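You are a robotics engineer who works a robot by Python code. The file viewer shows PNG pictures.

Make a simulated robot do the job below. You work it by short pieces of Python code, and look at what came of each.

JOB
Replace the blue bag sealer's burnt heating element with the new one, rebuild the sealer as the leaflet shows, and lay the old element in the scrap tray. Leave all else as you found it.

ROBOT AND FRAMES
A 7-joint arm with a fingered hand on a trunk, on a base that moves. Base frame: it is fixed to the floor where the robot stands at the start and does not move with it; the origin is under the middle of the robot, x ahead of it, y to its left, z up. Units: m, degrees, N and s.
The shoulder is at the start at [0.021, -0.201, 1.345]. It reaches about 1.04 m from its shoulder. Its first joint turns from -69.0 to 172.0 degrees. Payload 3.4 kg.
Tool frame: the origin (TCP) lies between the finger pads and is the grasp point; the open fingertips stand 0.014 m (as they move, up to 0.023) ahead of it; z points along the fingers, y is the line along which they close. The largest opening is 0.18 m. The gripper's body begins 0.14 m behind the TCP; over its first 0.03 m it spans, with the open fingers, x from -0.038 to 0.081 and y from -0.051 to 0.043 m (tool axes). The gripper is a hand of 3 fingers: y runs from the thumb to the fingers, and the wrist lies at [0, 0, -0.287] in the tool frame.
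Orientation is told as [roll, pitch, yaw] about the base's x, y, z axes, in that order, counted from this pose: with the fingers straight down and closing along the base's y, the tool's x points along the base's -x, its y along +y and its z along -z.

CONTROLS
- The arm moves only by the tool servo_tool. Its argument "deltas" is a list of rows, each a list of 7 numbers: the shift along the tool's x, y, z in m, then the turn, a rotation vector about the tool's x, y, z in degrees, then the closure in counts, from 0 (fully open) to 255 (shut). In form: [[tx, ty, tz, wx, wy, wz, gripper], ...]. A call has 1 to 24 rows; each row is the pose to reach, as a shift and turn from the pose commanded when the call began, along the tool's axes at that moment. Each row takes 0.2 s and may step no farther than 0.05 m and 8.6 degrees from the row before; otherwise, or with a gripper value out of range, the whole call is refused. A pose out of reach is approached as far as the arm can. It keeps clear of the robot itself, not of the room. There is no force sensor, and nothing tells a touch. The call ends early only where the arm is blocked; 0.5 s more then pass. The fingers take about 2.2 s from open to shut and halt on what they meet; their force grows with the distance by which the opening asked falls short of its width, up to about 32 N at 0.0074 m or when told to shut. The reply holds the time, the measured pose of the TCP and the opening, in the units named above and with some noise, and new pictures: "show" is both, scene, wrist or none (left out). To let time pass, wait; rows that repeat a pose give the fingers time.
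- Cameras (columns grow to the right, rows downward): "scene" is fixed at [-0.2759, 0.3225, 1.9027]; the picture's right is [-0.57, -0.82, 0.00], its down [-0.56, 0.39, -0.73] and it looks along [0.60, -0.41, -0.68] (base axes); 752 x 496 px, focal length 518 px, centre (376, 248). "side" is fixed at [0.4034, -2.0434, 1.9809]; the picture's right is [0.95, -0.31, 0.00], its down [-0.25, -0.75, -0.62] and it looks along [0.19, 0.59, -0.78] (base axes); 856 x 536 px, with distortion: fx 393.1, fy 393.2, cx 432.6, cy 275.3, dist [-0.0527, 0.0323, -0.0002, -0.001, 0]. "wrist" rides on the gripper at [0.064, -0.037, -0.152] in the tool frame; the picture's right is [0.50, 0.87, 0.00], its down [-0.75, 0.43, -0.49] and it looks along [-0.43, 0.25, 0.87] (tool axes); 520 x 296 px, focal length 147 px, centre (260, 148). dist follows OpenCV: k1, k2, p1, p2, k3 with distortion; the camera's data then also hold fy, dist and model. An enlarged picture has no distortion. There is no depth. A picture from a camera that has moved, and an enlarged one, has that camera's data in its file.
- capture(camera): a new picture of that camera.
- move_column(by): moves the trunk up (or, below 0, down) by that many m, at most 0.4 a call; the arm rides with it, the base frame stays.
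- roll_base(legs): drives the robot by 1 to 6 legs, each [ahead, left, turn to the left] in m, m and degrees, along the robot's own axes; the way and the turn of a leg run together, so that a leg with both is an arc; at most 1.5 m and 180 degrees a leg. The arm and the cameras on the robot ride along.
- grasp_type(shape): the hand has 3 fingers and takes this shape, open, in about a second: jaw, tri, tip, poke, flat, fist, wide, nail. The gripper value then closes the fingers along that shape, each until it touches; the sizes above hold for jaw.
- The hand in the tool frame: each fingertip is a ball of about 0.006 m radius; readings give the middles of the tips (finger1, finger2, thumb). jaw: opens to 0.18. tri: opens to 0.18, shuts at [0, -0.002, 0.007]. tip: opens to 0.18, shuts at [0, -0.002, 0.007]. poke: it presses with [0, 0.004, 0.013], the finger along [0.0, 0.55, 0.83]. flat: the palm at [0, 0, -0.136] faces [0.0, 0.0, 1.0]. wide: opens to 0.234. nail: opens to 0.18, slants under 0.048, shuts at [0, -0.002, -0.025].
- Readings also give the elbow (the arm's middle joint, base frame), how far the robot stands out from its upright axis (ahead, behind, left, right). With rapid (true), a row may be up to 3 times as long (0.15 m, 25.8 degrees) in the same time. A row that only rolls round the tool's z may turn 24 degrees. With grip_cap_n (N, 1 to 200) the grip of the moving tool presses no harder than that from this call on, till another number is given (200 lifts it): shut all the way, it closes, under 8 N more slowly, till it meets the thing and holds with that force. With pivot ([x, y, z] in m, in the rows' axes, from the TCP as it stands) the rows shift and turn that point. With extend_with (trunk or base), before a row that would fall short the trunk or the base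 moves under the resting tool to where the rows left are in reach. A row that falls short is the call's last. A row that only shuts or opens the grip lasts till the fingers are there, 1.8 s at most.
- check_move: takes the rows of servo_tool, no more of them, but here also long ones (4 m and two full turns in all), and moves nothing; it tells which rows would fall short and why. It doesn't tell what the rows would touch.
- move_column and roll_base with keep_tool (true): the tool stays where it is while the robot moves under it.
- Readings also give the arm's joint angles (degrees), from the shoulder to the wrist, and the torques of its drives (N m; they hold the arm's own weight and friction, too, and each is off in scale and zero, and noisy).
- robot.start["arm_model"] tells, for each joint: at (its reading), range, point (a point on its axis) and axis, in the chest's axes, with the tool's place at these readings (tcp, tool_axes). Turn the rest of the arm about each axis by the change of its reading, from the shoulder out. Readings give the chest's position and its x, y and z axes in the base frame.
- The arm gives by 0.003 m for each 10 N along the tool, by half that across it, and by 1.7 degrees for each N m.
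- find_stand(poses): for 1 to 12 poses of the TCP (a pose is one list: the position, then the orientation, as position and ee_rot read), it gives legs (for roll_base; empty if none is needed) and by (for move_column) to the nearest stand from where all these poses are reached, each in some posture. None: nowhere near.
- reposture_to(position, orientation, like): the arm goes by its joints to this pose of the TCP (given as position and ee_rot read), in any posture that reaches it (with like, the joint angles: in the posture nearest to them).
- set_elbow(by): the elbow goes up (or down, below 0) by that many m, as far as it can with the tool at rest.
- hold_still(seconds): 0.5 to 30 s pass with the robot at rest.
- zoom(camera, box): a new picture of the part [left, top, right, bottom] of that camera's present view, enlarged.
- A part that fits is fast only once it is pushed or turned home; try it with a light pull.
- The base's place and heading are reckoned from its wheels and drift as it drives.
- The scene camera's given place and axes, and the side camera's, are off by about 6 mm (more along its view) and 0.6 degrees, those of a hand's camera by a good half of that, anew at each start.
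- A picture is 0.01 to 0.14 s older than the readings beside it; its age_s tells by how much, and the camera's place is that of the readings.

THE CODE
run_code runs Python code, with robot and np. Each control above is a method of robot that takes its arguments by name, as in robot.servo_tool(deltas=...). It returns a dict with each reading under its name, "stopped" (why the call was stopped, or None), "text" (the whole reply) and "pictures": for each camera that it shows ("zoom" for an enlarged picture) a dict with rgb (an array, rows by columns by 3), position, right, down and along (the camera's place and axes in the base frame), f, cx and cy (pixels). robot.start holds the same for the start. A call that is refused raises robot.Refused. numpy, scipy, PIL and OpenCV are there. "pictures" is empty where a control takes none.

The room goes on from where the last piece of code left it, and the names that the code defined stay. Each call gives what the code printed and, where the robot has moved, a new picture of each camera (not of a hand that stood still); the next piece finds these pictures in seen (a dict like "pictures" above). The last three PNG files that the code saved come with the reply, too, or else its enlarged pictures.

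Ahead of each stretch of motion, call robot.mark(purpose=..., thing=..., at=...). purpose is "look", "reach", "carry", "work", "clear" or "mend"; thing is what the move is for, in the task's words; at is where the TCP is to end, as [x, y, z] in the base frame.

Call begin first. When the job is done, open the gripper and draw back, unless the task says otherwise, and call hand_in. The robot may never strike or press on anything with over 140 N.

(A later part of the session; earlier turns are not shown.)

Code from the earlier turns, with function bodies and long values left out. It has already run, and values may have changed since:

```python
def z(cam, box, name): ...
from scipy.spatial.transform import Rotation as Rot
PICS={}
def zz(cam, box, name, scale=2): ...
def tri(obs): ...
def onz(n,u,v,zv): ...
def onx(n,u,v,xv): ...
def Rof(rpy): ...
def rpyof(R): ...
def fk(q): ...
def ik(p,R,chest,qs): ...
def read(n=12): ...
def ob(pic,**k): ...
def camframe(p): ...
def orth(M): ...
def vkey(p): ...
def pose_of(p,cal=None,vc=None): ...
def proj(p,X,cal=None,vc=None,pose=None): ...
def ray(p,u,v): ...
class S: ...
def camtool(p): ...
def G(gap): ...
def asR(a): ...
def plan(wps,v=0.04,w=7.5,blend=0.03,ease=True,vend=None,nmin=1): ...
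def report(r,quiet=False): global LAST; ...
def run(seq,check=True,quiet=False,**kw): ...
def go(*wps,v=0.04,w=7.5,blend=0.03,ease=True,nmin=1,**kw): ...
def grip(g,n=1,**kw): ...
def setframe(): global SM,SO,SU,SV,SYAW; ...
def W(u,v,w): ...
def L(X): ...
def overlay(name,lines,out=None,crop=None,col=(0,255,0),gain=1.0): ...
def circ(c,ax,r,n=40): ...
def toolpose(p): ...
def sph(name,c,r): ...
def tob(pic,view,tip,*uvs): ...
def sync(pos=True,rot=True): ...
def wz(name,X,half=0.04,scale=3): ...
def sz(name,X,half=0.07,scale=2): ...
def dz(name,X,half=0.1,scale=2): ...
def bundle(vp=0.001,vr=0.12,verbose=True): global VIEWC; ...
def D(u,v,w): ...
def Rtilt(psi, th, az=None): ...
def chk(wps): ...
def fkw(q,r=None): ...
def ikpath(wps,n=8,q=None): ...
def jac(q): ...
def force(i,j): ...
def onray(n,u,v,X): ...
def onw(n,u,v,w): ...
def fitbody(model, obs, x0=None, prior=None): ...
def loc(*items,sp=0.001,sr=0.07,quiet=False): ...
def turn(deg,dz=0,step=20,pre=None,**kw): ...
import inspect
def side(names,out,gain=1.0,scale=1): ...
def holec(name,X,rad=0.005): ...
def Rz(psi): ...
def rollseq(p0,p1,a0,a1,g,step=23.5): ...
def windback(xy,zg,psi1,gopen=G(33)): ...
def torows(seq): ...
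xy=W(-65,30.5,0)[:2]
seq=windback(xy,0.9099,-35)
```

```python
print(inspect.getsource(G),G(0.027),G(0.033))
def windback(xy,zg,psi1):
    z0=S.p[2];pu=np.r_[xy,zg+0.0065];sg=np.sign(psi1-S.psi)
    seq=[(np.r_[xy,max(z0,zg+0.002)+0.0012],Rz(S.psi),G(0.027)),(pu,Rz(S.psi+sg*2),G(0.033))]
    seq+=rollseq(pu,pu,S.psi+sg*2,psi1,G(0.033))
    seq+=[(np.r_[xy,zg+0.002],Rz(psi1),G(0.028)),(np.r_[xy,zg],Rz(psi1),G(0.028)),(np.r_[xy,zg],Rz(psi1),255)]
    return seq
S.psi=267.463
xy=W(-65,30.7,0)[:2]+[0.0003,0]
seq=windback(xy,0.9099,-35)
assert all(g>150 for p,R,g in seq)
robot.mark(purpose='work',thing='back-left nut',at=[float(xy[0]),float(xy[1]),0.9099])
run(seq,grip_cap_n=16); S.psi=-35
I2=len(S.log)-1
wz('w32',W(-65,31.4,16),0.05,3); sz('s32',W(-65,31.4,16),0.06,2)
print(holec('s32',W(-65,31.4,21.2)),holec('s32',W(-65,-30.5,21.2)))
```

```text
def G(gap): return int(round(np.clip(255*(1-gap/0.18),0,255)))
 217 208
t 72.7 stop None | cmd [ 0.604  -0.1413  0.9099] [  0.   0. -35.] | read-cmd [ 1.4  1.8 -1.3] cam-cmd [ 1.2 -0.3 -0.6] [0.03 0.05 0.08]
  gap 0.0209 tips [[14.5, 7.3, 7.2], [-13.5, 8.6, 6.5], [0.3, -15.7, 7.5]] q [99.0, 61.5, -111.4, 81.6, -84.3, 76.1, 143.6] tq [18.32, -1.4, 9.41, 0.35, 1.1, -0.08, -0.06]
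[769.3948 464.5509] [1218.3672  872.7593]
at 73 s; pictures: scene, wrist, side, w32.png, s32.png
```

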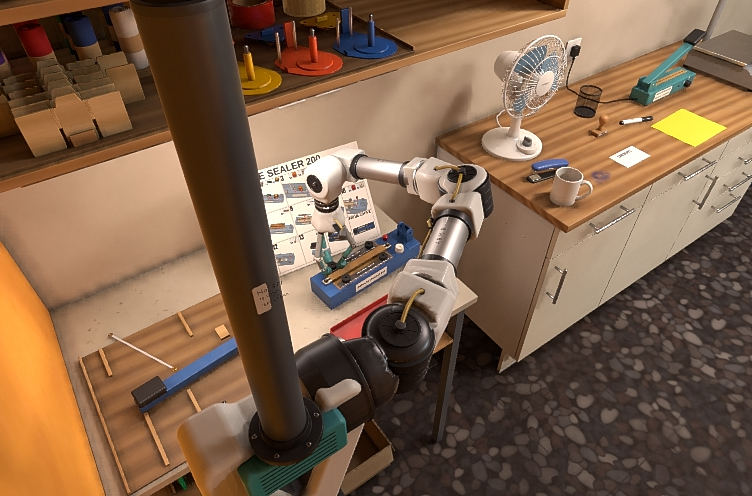

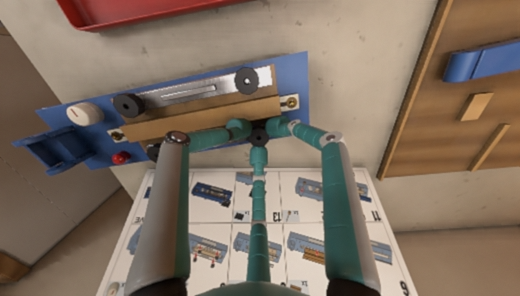

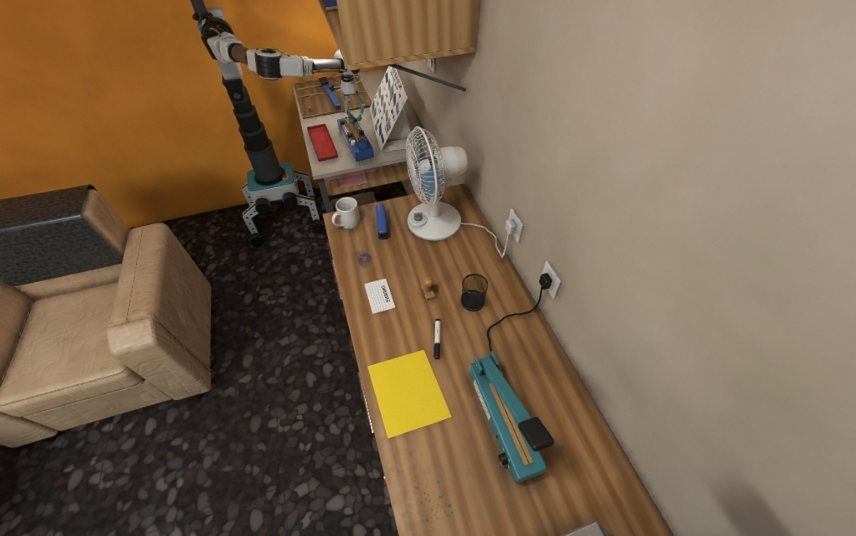

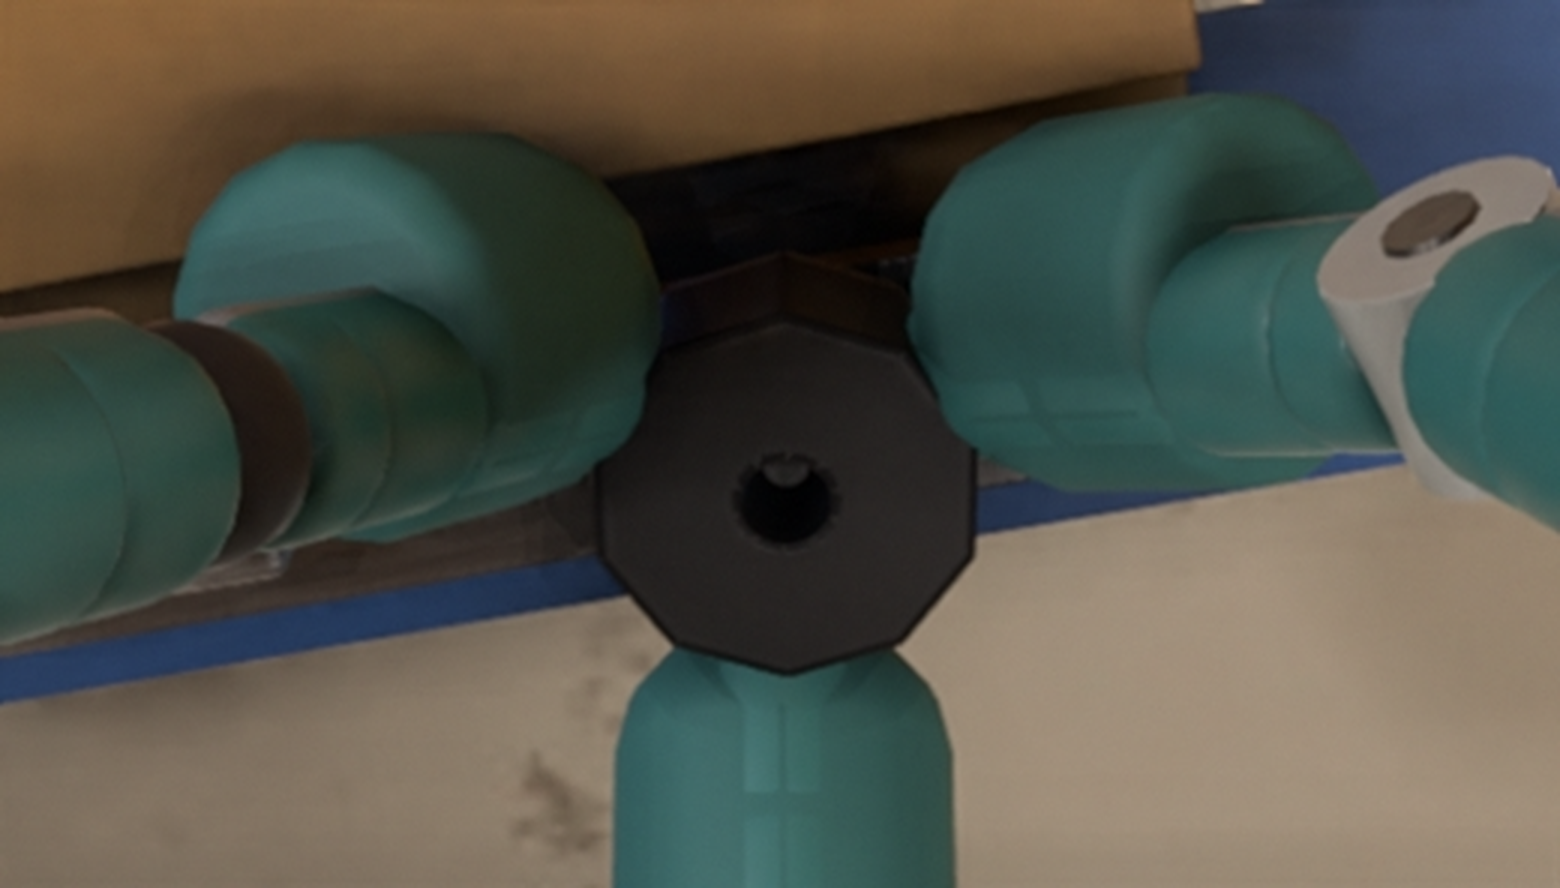

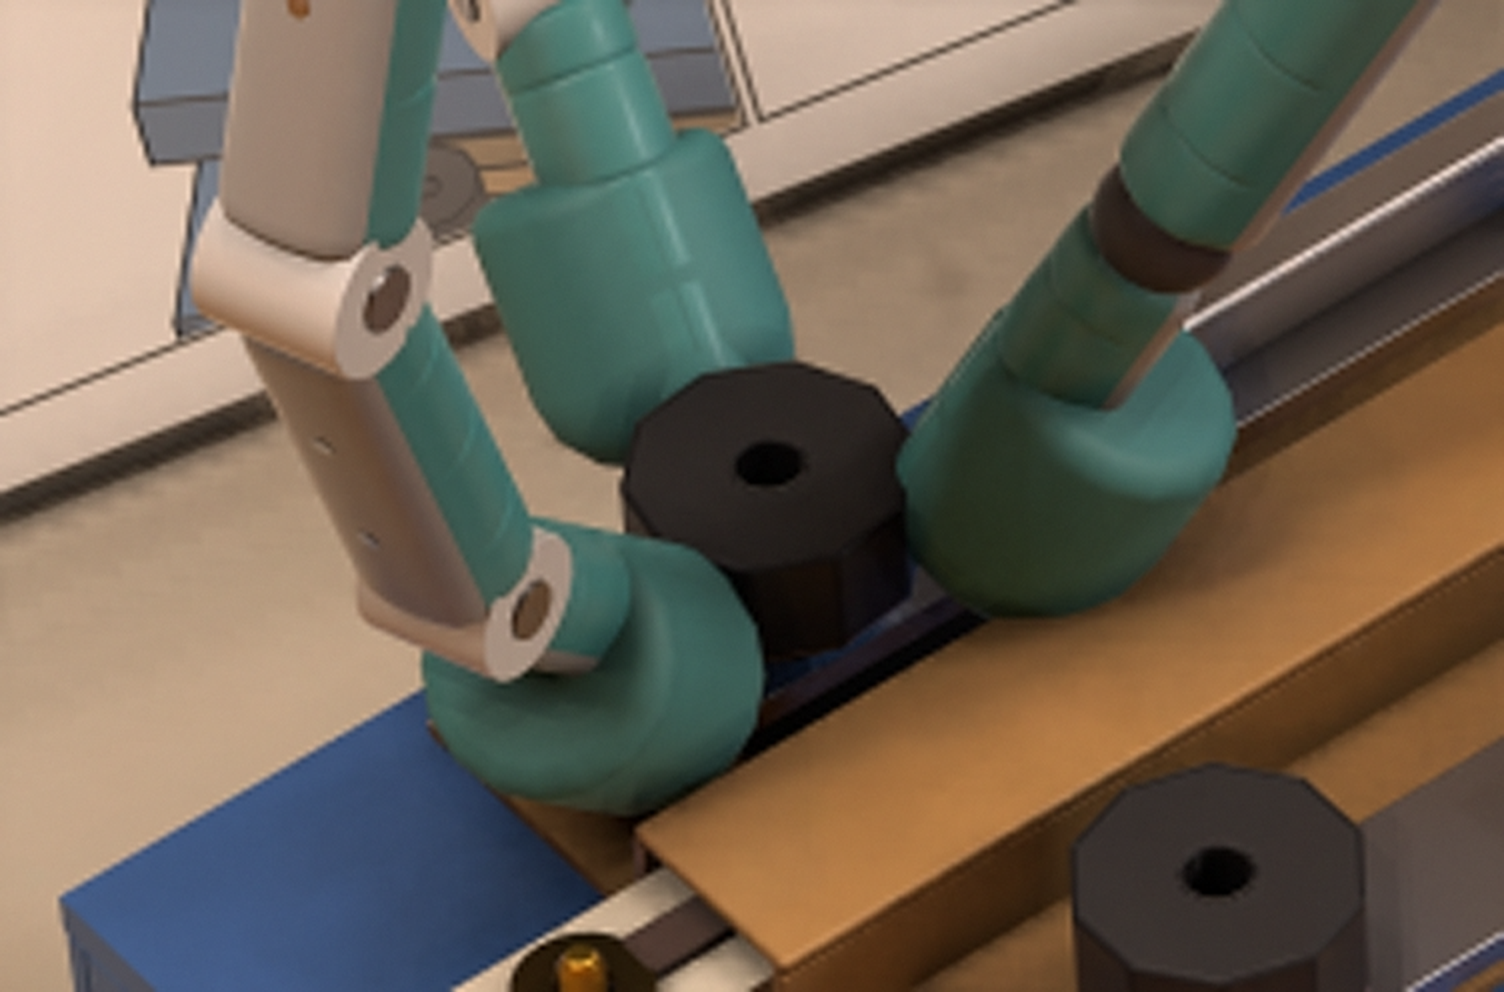

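```python
def stroke(psi1,dz=0.0025,**kw):
    p0=S.p.copy();sg=np.sign(psi1-S.psi)
    seq=[(p0,Rz(S.psi+sg*10),255)]+rollseq(p0,p0+[0,0,dz],S.psi+sg*10,psi1,255)
    r=run(seq,**kw);S.psi=psi1;return r
robot.mark(purpose='work',thing='back-left nut',at=[float(x) for x in S.p+[0,0,0.0025]])
stroke(272)
print(force(I2,-1))
wz('w33',W(-65,31.4,16),0.05,3); sz('s33',W(-65,31.4,16),0.06,2)
print(holec('s33',W(-65,31.4,22.2)),holec('s33',W(-65,-30.5,21.2)))
```

```text
t 76.1 stop None | cmd [ 0.604  -0.1413  0.9124] [  0.   0. -88.] | read-cmd [ 1.2  2.1 -2.6] cam-cmd [ 1.9 -0.2 -3.4] [-0.34 -0.1   0.27]
  gap 0.0191 tips [[11.2, 6.8, 6.5], [-10.7, 7.2, 6.0], [-1.0, -13.4, 6.1]] q [97.1, 62.3, -107.1, 82.6, -86.5, 78.2, -162.7] tq [19.75, -0.76, 11.05, 1.06, 1.83, 0.82, -0.11]
(array([-0.7, -3.4,  5.7]), array([-0.35,  0.28,  0.5 ,  0.03,  0.  , -0.01, -0.05]))
[770.5189 460.8645] [1219.8769  873.7803]
at 76 s; pictures: scene, wrist, side, w33.png, s33.png
```

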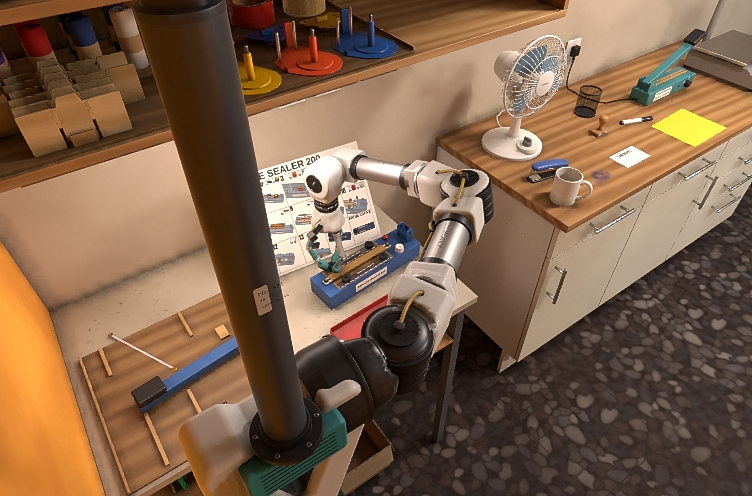

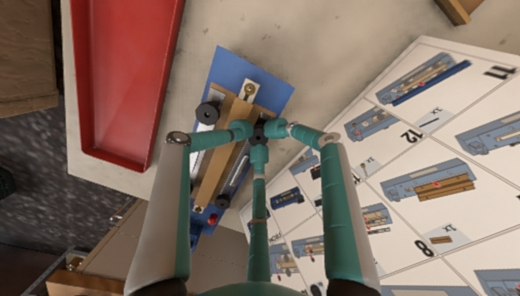

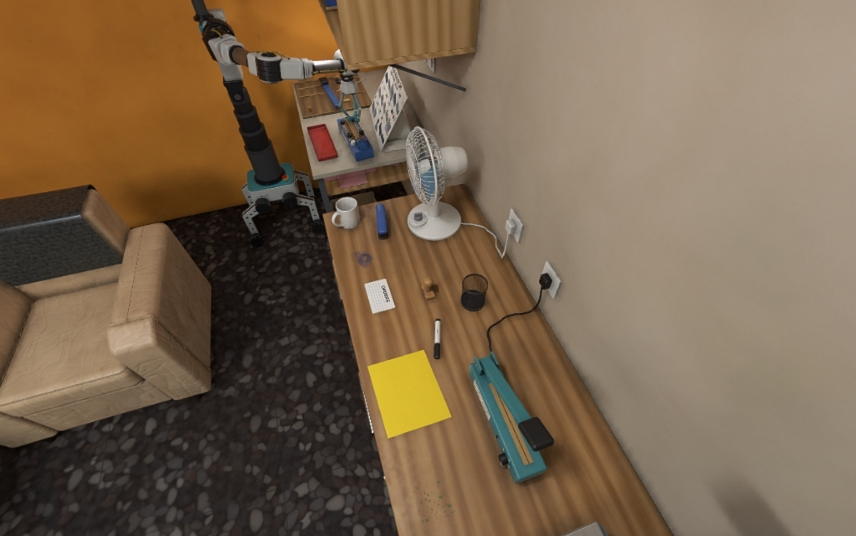

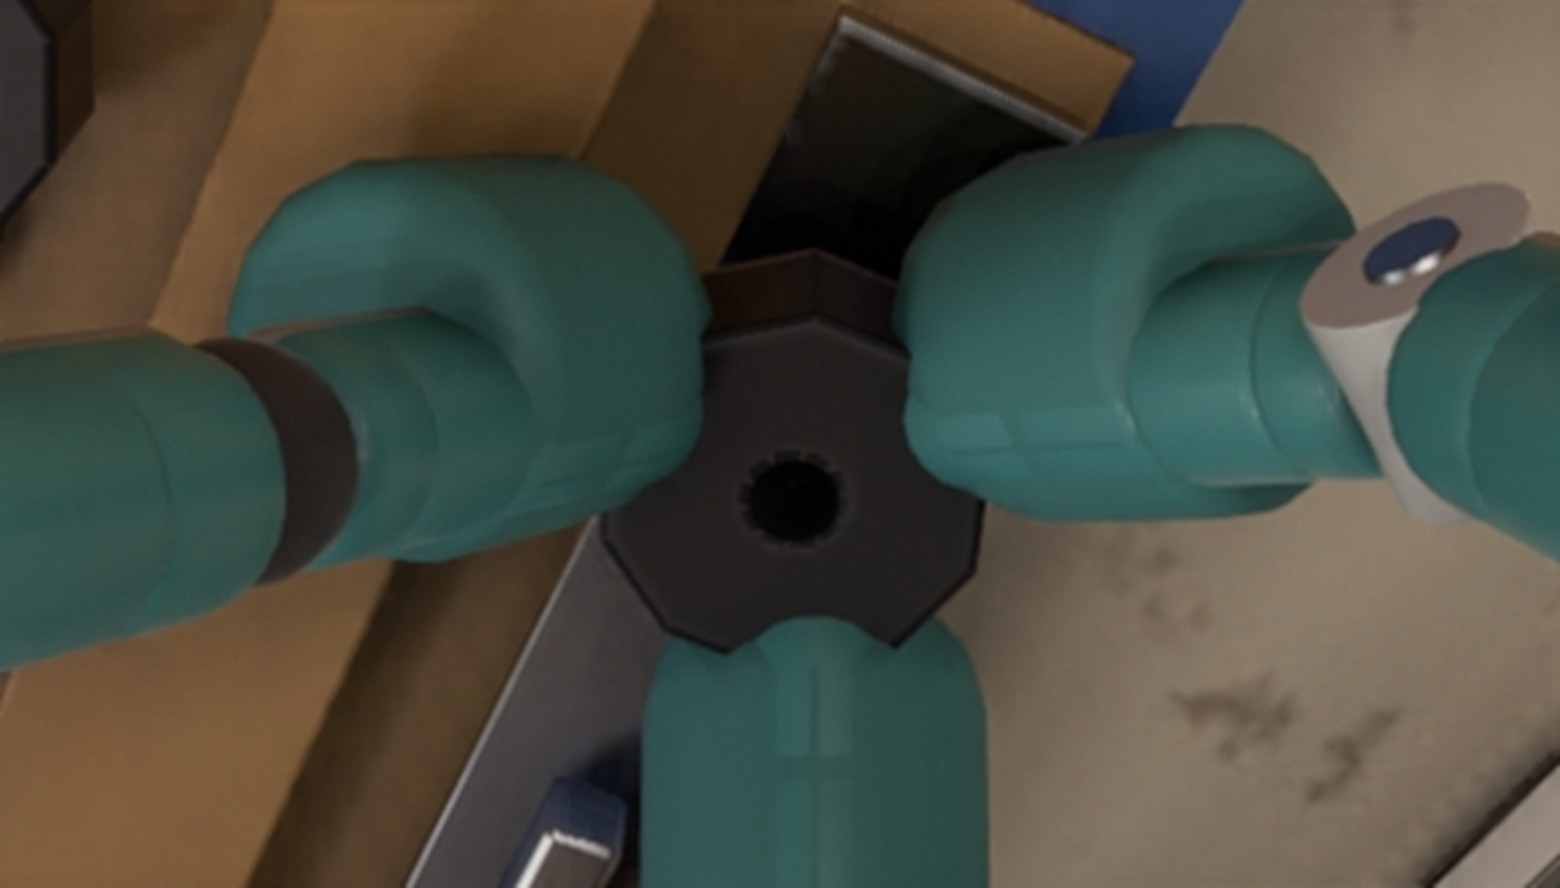

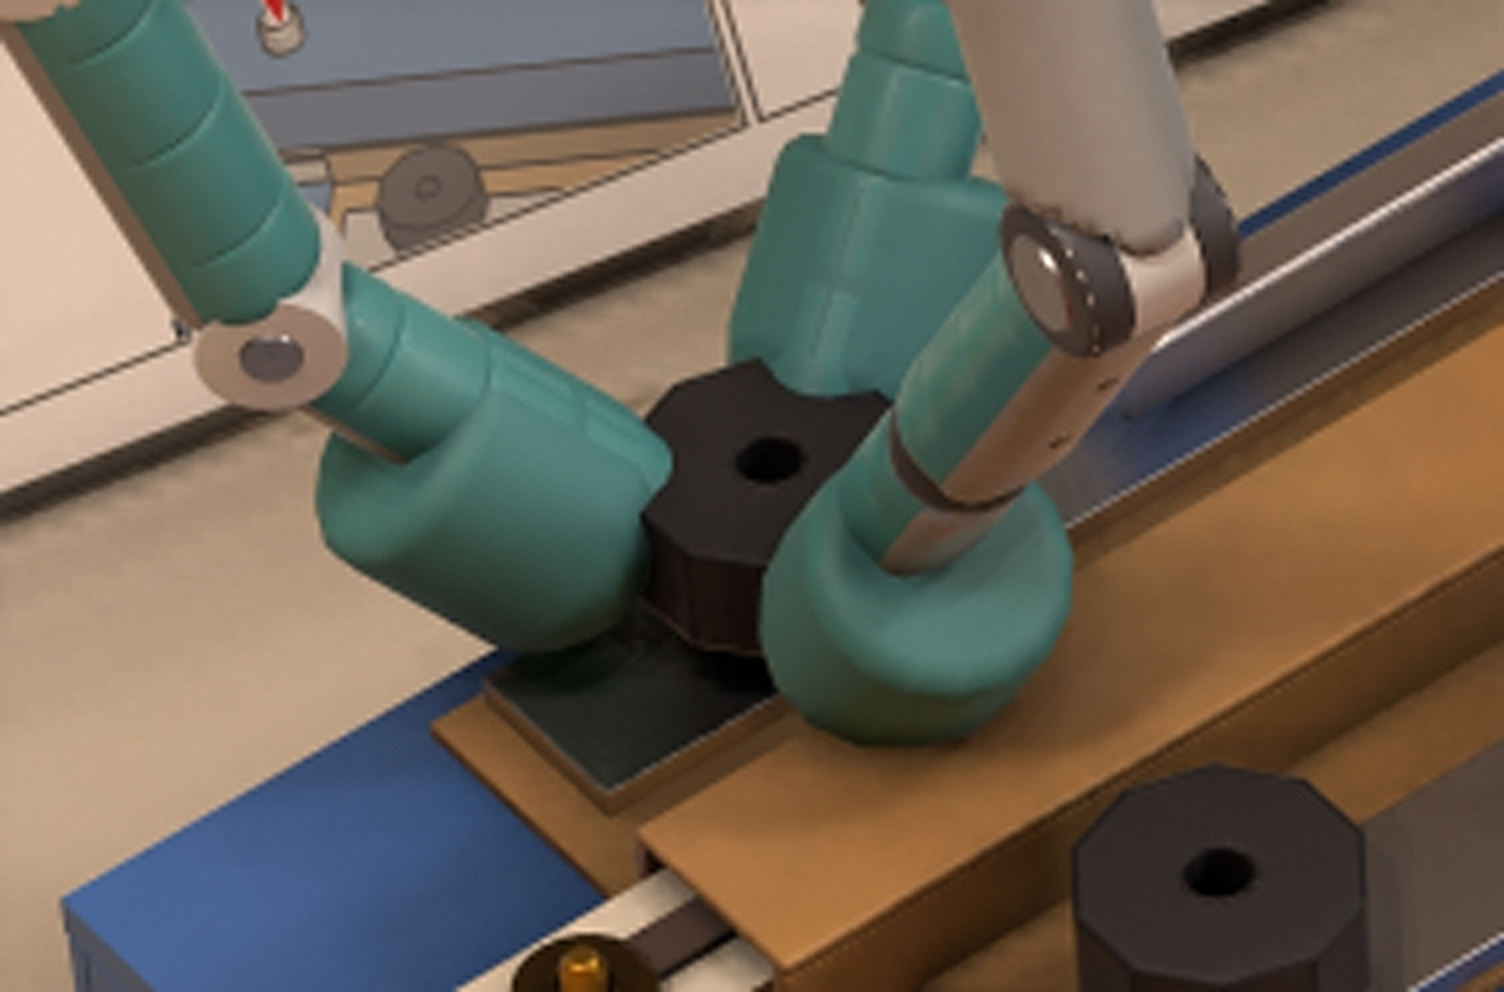

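```python
TOT={'BL':72+100+307}
def rise(name,a=(-65,31.4),b=(-65,-30.5),guess=1.0):
    # height of nut a over nut b's level, from one scene picture (the sealer's shift is taken from nut b)
    cb=holec(name,W(*b,21.2));Lb=onw(name,*cb,21.2);sh=Lb[:2]-b
    ca=holec(name,W(a[0]+sh[0],a[1]+sh[1],21.2+guess))
    ws=np.arange(19,32,0.02);e=[np.linalg.norm(onw(name,*ca,w)[:2]-sh-a) for w in ws]
    return round(ws[int(np.argmin(e))]-21.2,2),sh.round(2)
print([(n,rise(n,guess=g)) for n,g in (('s21',0),('s22',0),('s23',0),('s31',.4),('s32',.4),('s33',1))])
zg=0.9099+0.0005
robot.mark(purpose='work',thing='back-left nut',at=[float(xy[0]),float(xy[1]),zg+0.0025])
run(windback(xy,zg,-35),quiet=True);S.psi=-35;I2=len(S.log)-1
stroke(272);TOT['BL']+=307
print(force(I2,-1))
wz('w34',W(-65,31.4,16),0.05,3); sz('s34',W(-65,31.4,16),0.06,2)
print(rise('s34',guess=2))
```

```text
[('s21', (np.float64(-0.06), array([-0.16, -0.13]))), ('s22', (np.float64(-0.14), array([-0.04, -0.87]))), ('s23', (np.float64(-0.12), array([-0.13, -0.98]))), ('s31', (np.float64(0.2), array([-0.08, -1.04]))), ('s32', (np.float64(0.24), array([-0.1 , -1.03]))), ('s33', (np.float64(0.8), array([-0.07, -1.2 ])))]
t 84.7 stop None | cmd [ 0.604  -0.1413  0.9129] [  0.   0. -88.] | read-cmd [ 0.9  2.  -3.8] cam-cmd [-0.8  0.4 -3.5] [-0.12  0.35  0.51]
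  gap 0.0196 tips [[11.9, 6.4, 5.7], [-13.2, 6.0, 6.2], [0.4, -12.7, 5.9]] q [97.5, 62.0, -107.7, 82.2, -85.9, 78.3, -163.1] tq [22.15, -1.93, 12.33, -0.77, 1.11, -0.48, -0.1]
(array([1.5, 1.7, 3.8]), array([-0.3 ,  0.02,  0.18, -0.32,  0.1 ,  0.01, -0.07]))
(np.float64(1.46), array([-0.08, -1.27]))
at 85 s; pictures: scene, wrist, side, w34.png, s34.png
```

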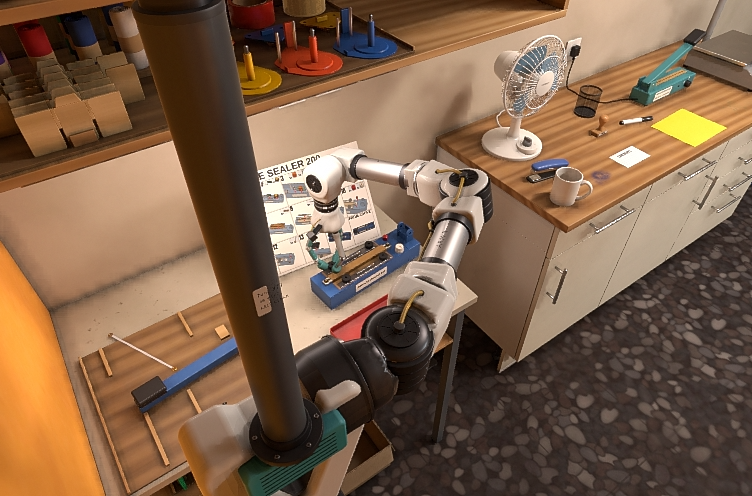

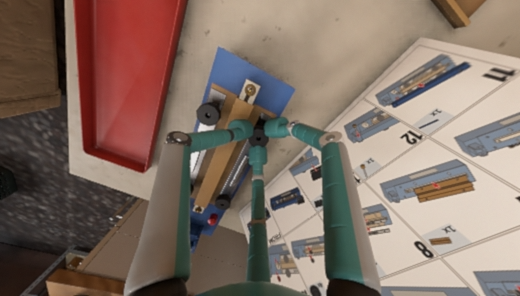

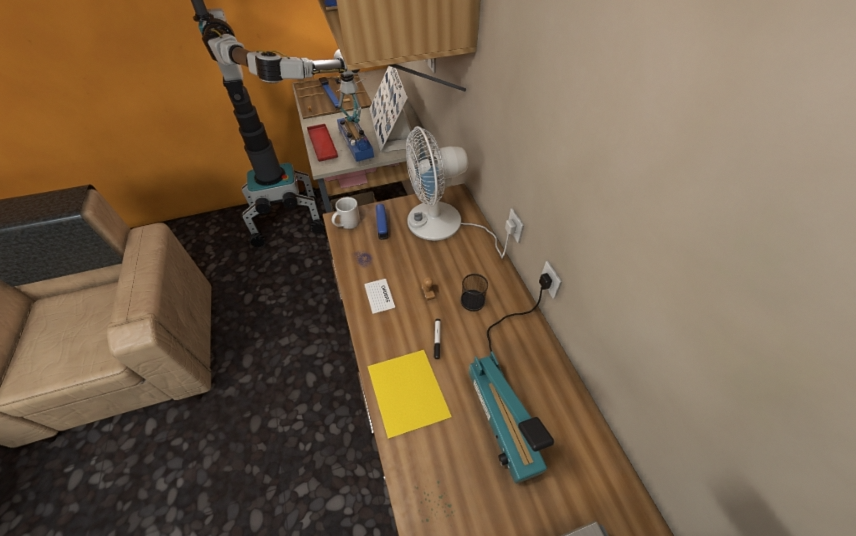

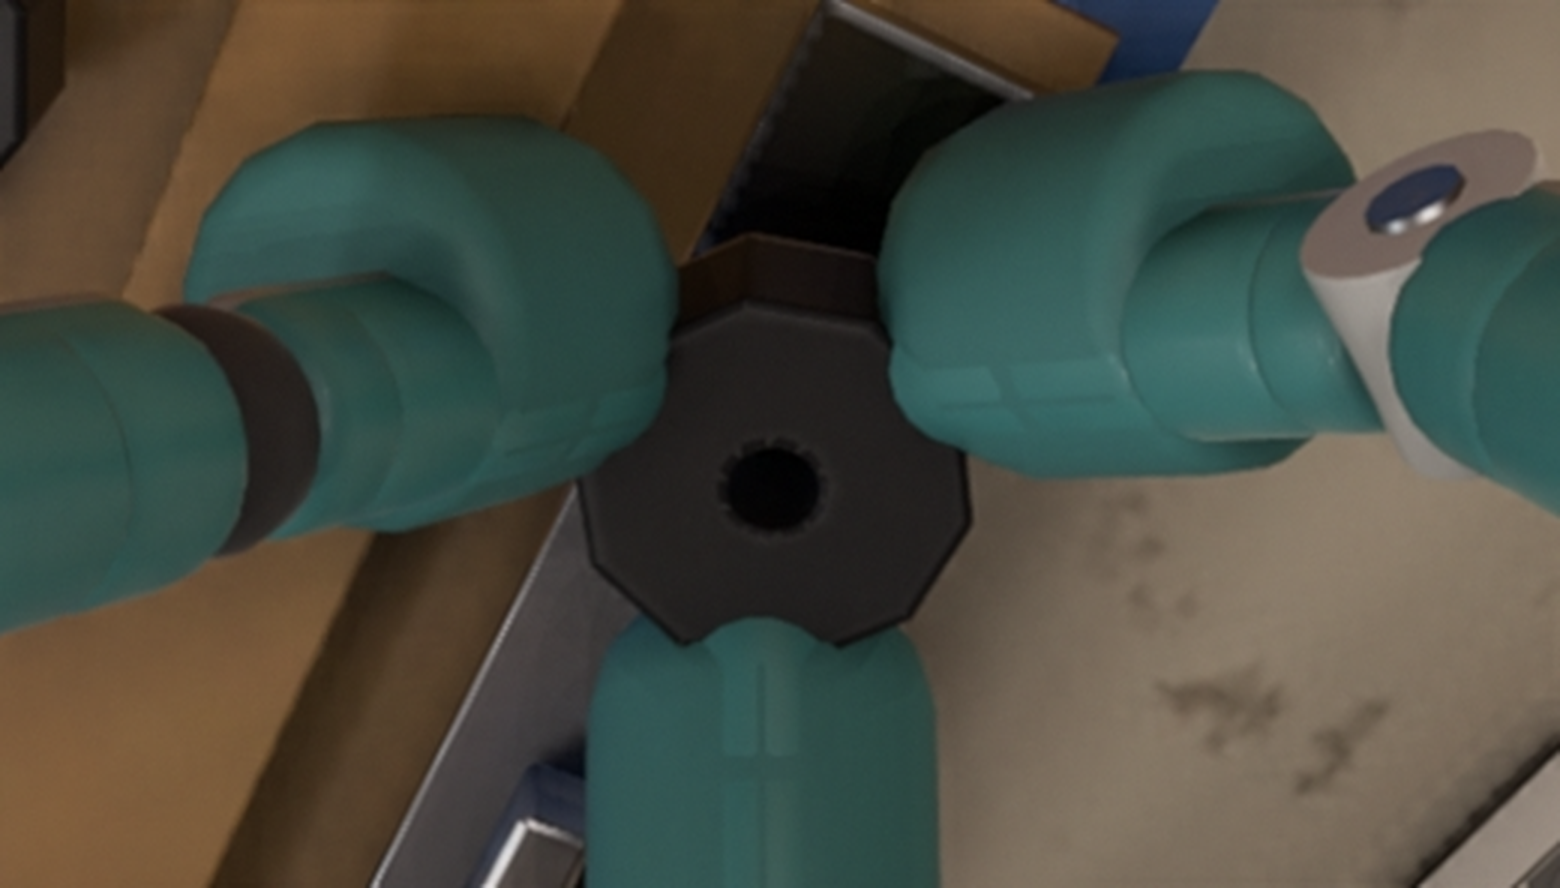

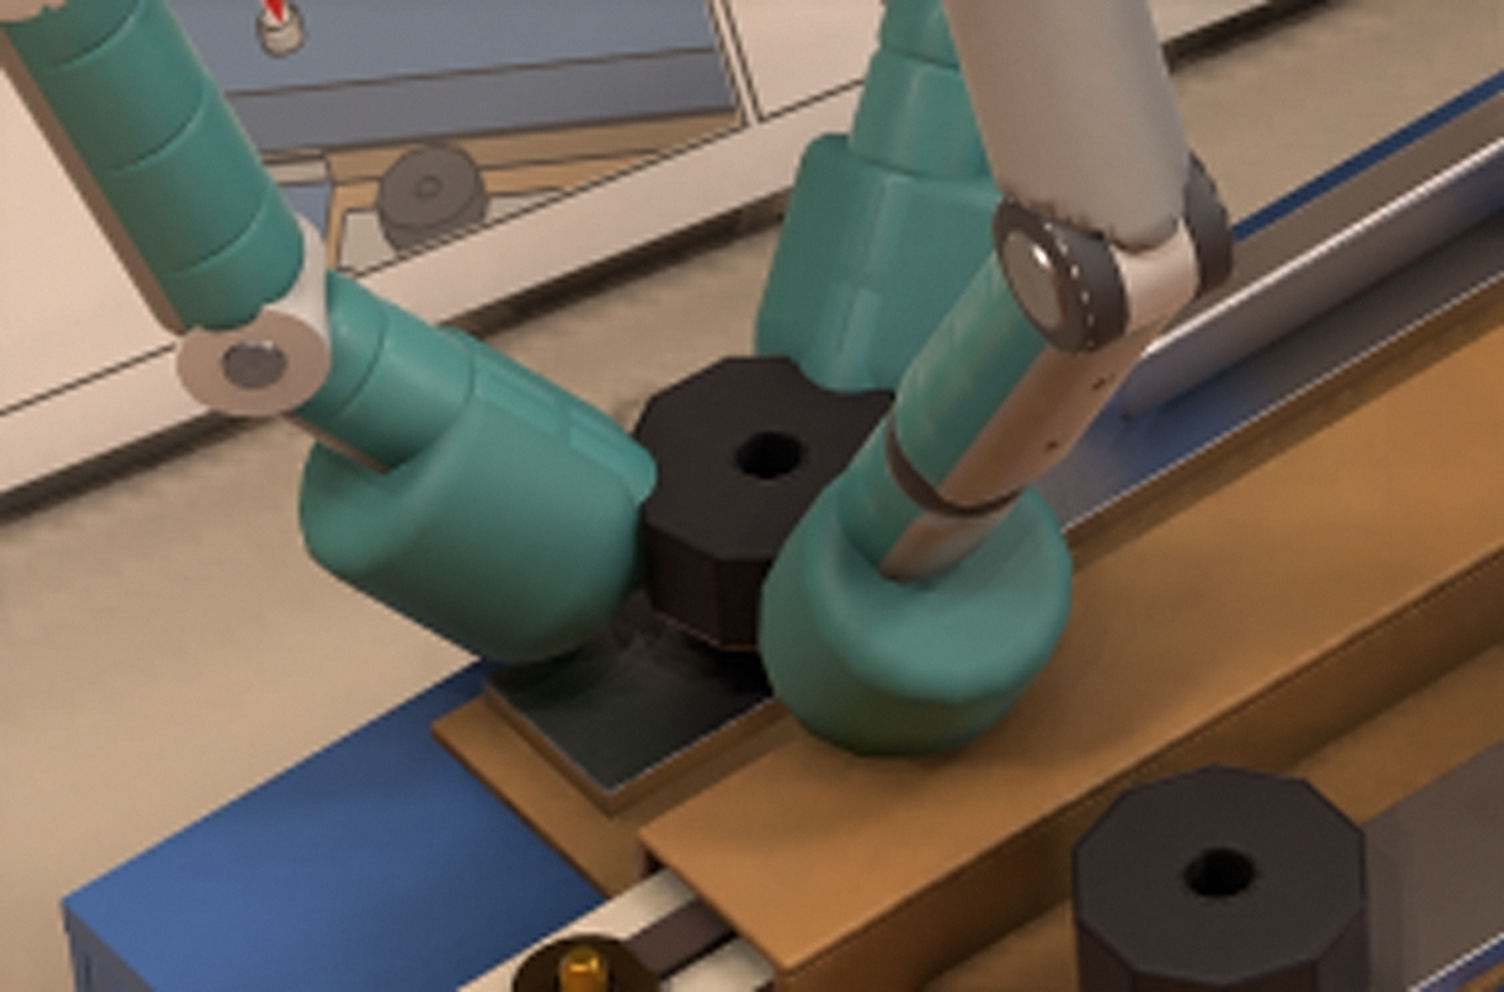

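```python
h=1.46
for k in range(3):
    zg=0.9099+h/1000-0.0003
    robot.mark(purpose='work',thing='back-left nut',at=[float(xy[0]),float(xy[1]),zg+0.0025])
    run(windback(xy,zg,-35),quiet=True);S.psi=-35;I2=len(S.log)-1
    stroke(272);TOT['BL']+=307
    sz('s35',W(-65,31.4,16),0.06,2)
    h1,sh=rise('s35',guess=h+1.2);print(TOT,h1,sh,force(I2,-1)[0])
    dh=h1-h;h=h1
    if dh>1.0 or dh<0.35: break
wz('w35',W(-65,31.4,16),0.05,3)
```

```text
t 92.4 stop None | cmd [ 0.604  -0.1413  0.9136] [  0.   0. -88.] | read-cmd [-0.1  1.2 -0.7] cam-cmd [-0.1 -1.  -0.5] [-0.17  0.21  0.22]
  gap 0.0273 tips [[14.0, 7.9, 4.9], [-12.6, 7.8, 5.4], [-0.2, -16.4, 4.8]] q [97.1, 62.1, -107.1, 81.9, -86.0, 78.5, -163.1] tq [19.47, -2.66, 9.97, 0.39, 1.41, -0.52, -0.12]
{'BL': 1093} 2.12 [-0.09 -1.22] [-1.7  0.5  4.3]
t 100.6 stop None | cmd [ 0.604  -0.1413  0.9142] [  0.   0. -88.] | read-cmd [ 0.6  1.7 -0.8] cam-cmd [-0.8  1.  -1.3] [-0.08  0.29  0.35]
  gap 0.0205 tips [[14.3, 9.5, 6.7], [-12.9, 8.7, 7.3], [0.1, -14.2, 6.9]] q [96.2, 62.1, -106.2, 81.7, -86.3, 78.8, -163.3] tq [17.94, -1.31, 10.07, 0.87, 1.38, -0.58, -0.09]
{'BL': 1400} 6.44 [-0.1  -1.23] [ 1.   1.6 -1.8]
at 101 s; pictures: scene, wrist, side, s35.png, w35.png
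```

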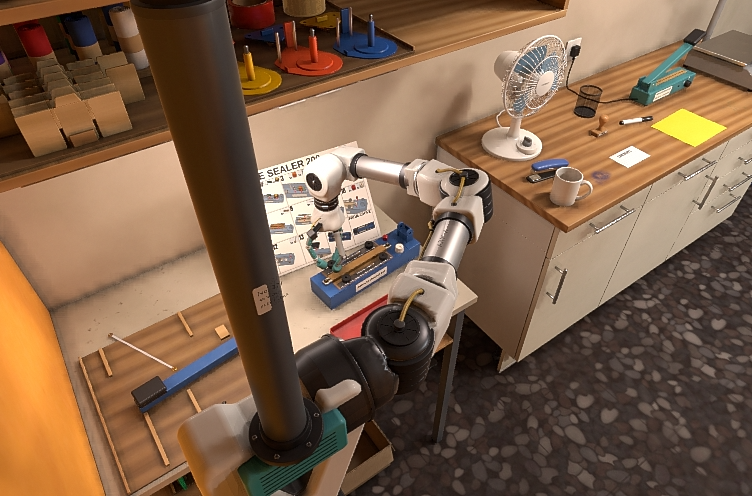

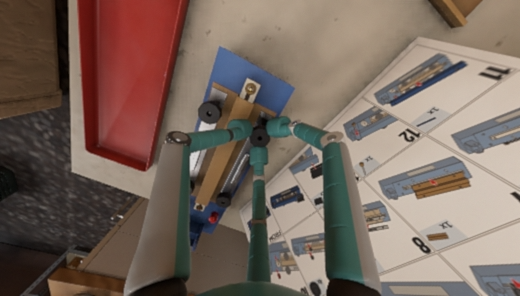

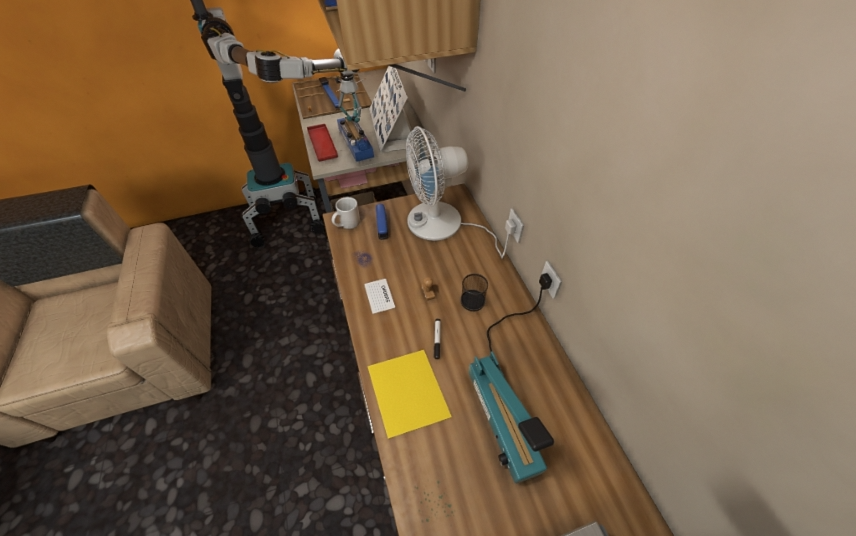

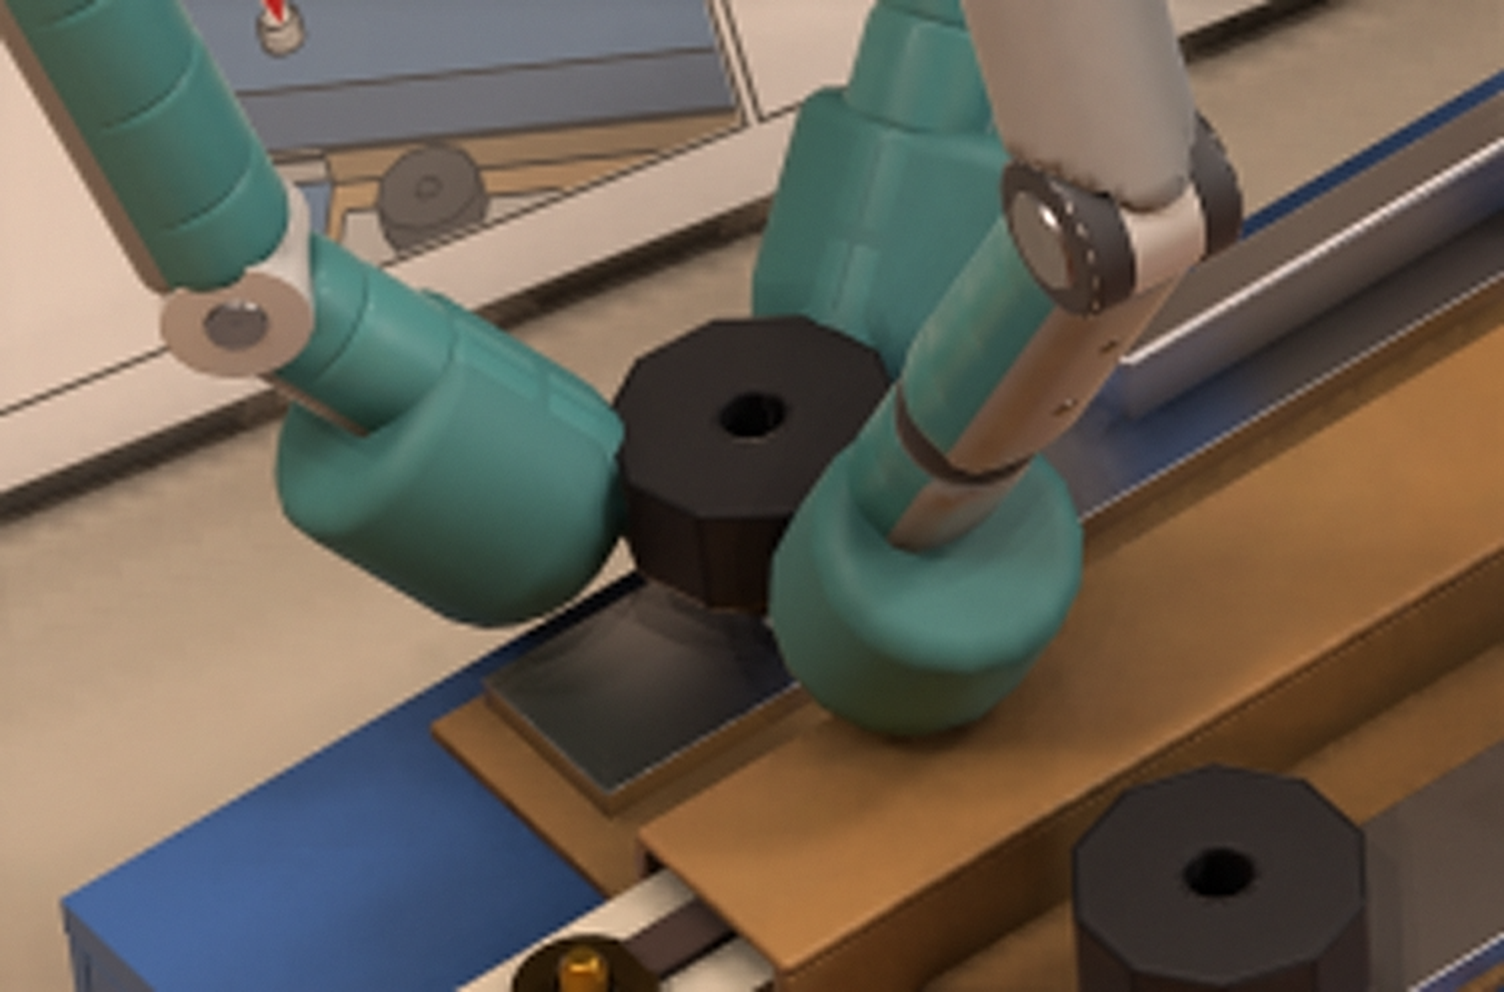

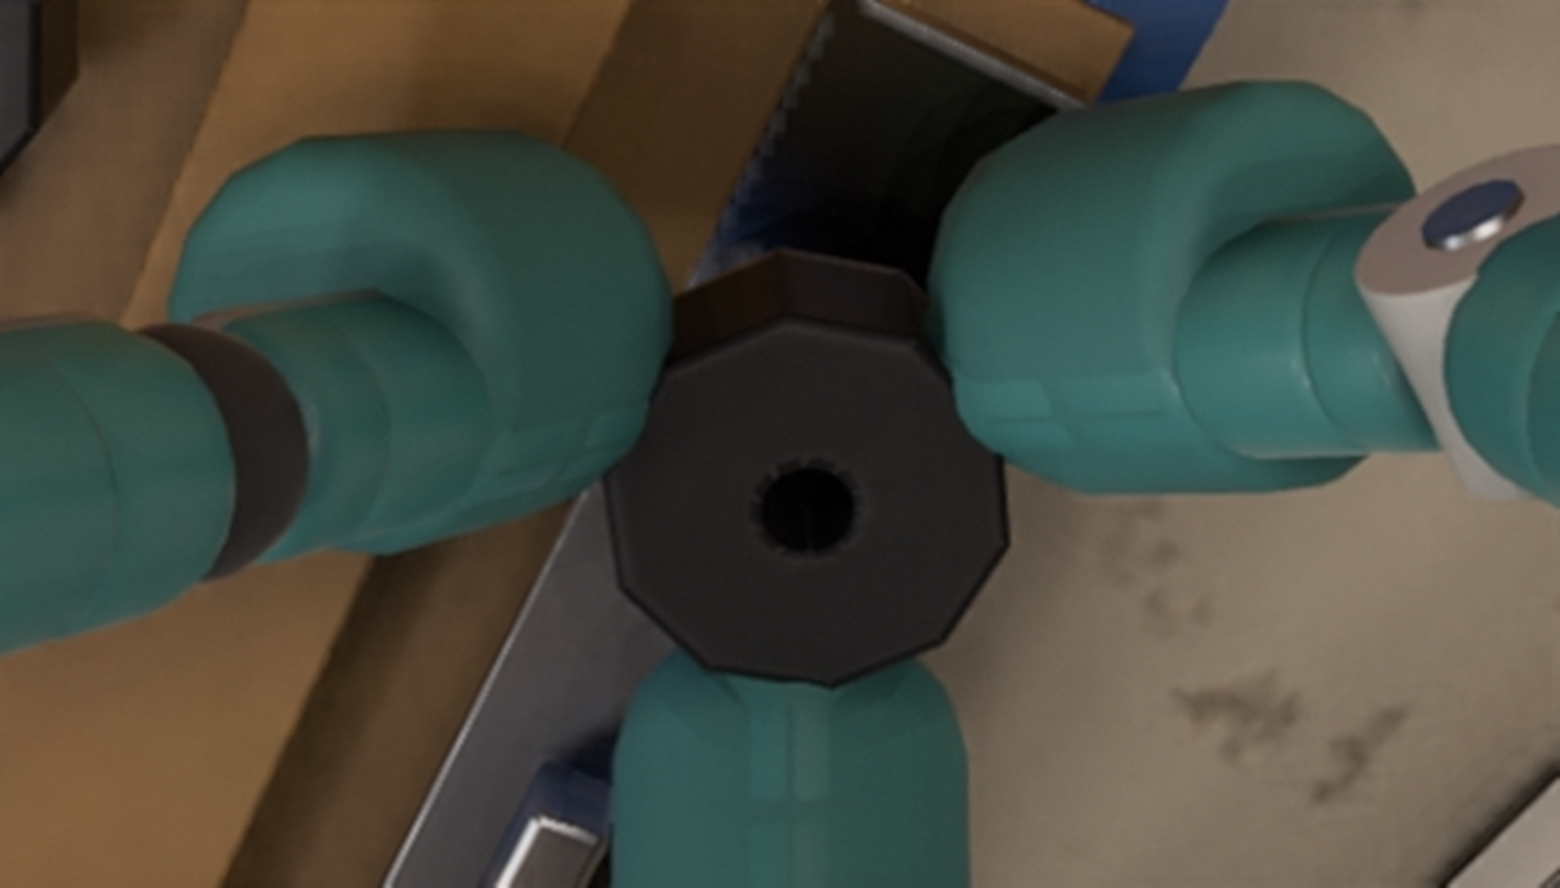

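```python
c=holec('s35',W(-65,30.5,27));print(c)
X=tri([('s35',*c),('w35',807,510)]);print(X)
X=X[0] if isinstance(X,tuple) else X
tp,tR=toolpose(PICS['w35']);print(L(X),L(tp),(tR.T@(X-tp))*1000)
sz('s35b',np.array([0.57,0.0,0.83]),0.2,2); dz('d35',np.array([0.57,0.0,0.83]),0.2,2)
```

```text
[753.3354 415.3795]
(array([ 0.6042, -0.1398,  0.9127]), [0.0005960012082627768, 0.0005960012082628966])
[-66.4813  31.3518  26.9807] [-66.014   30.2966  27.131 ] [0.5241 1.029  0.1445]
at 101 s; pictures: s35b.png, d35.png
```

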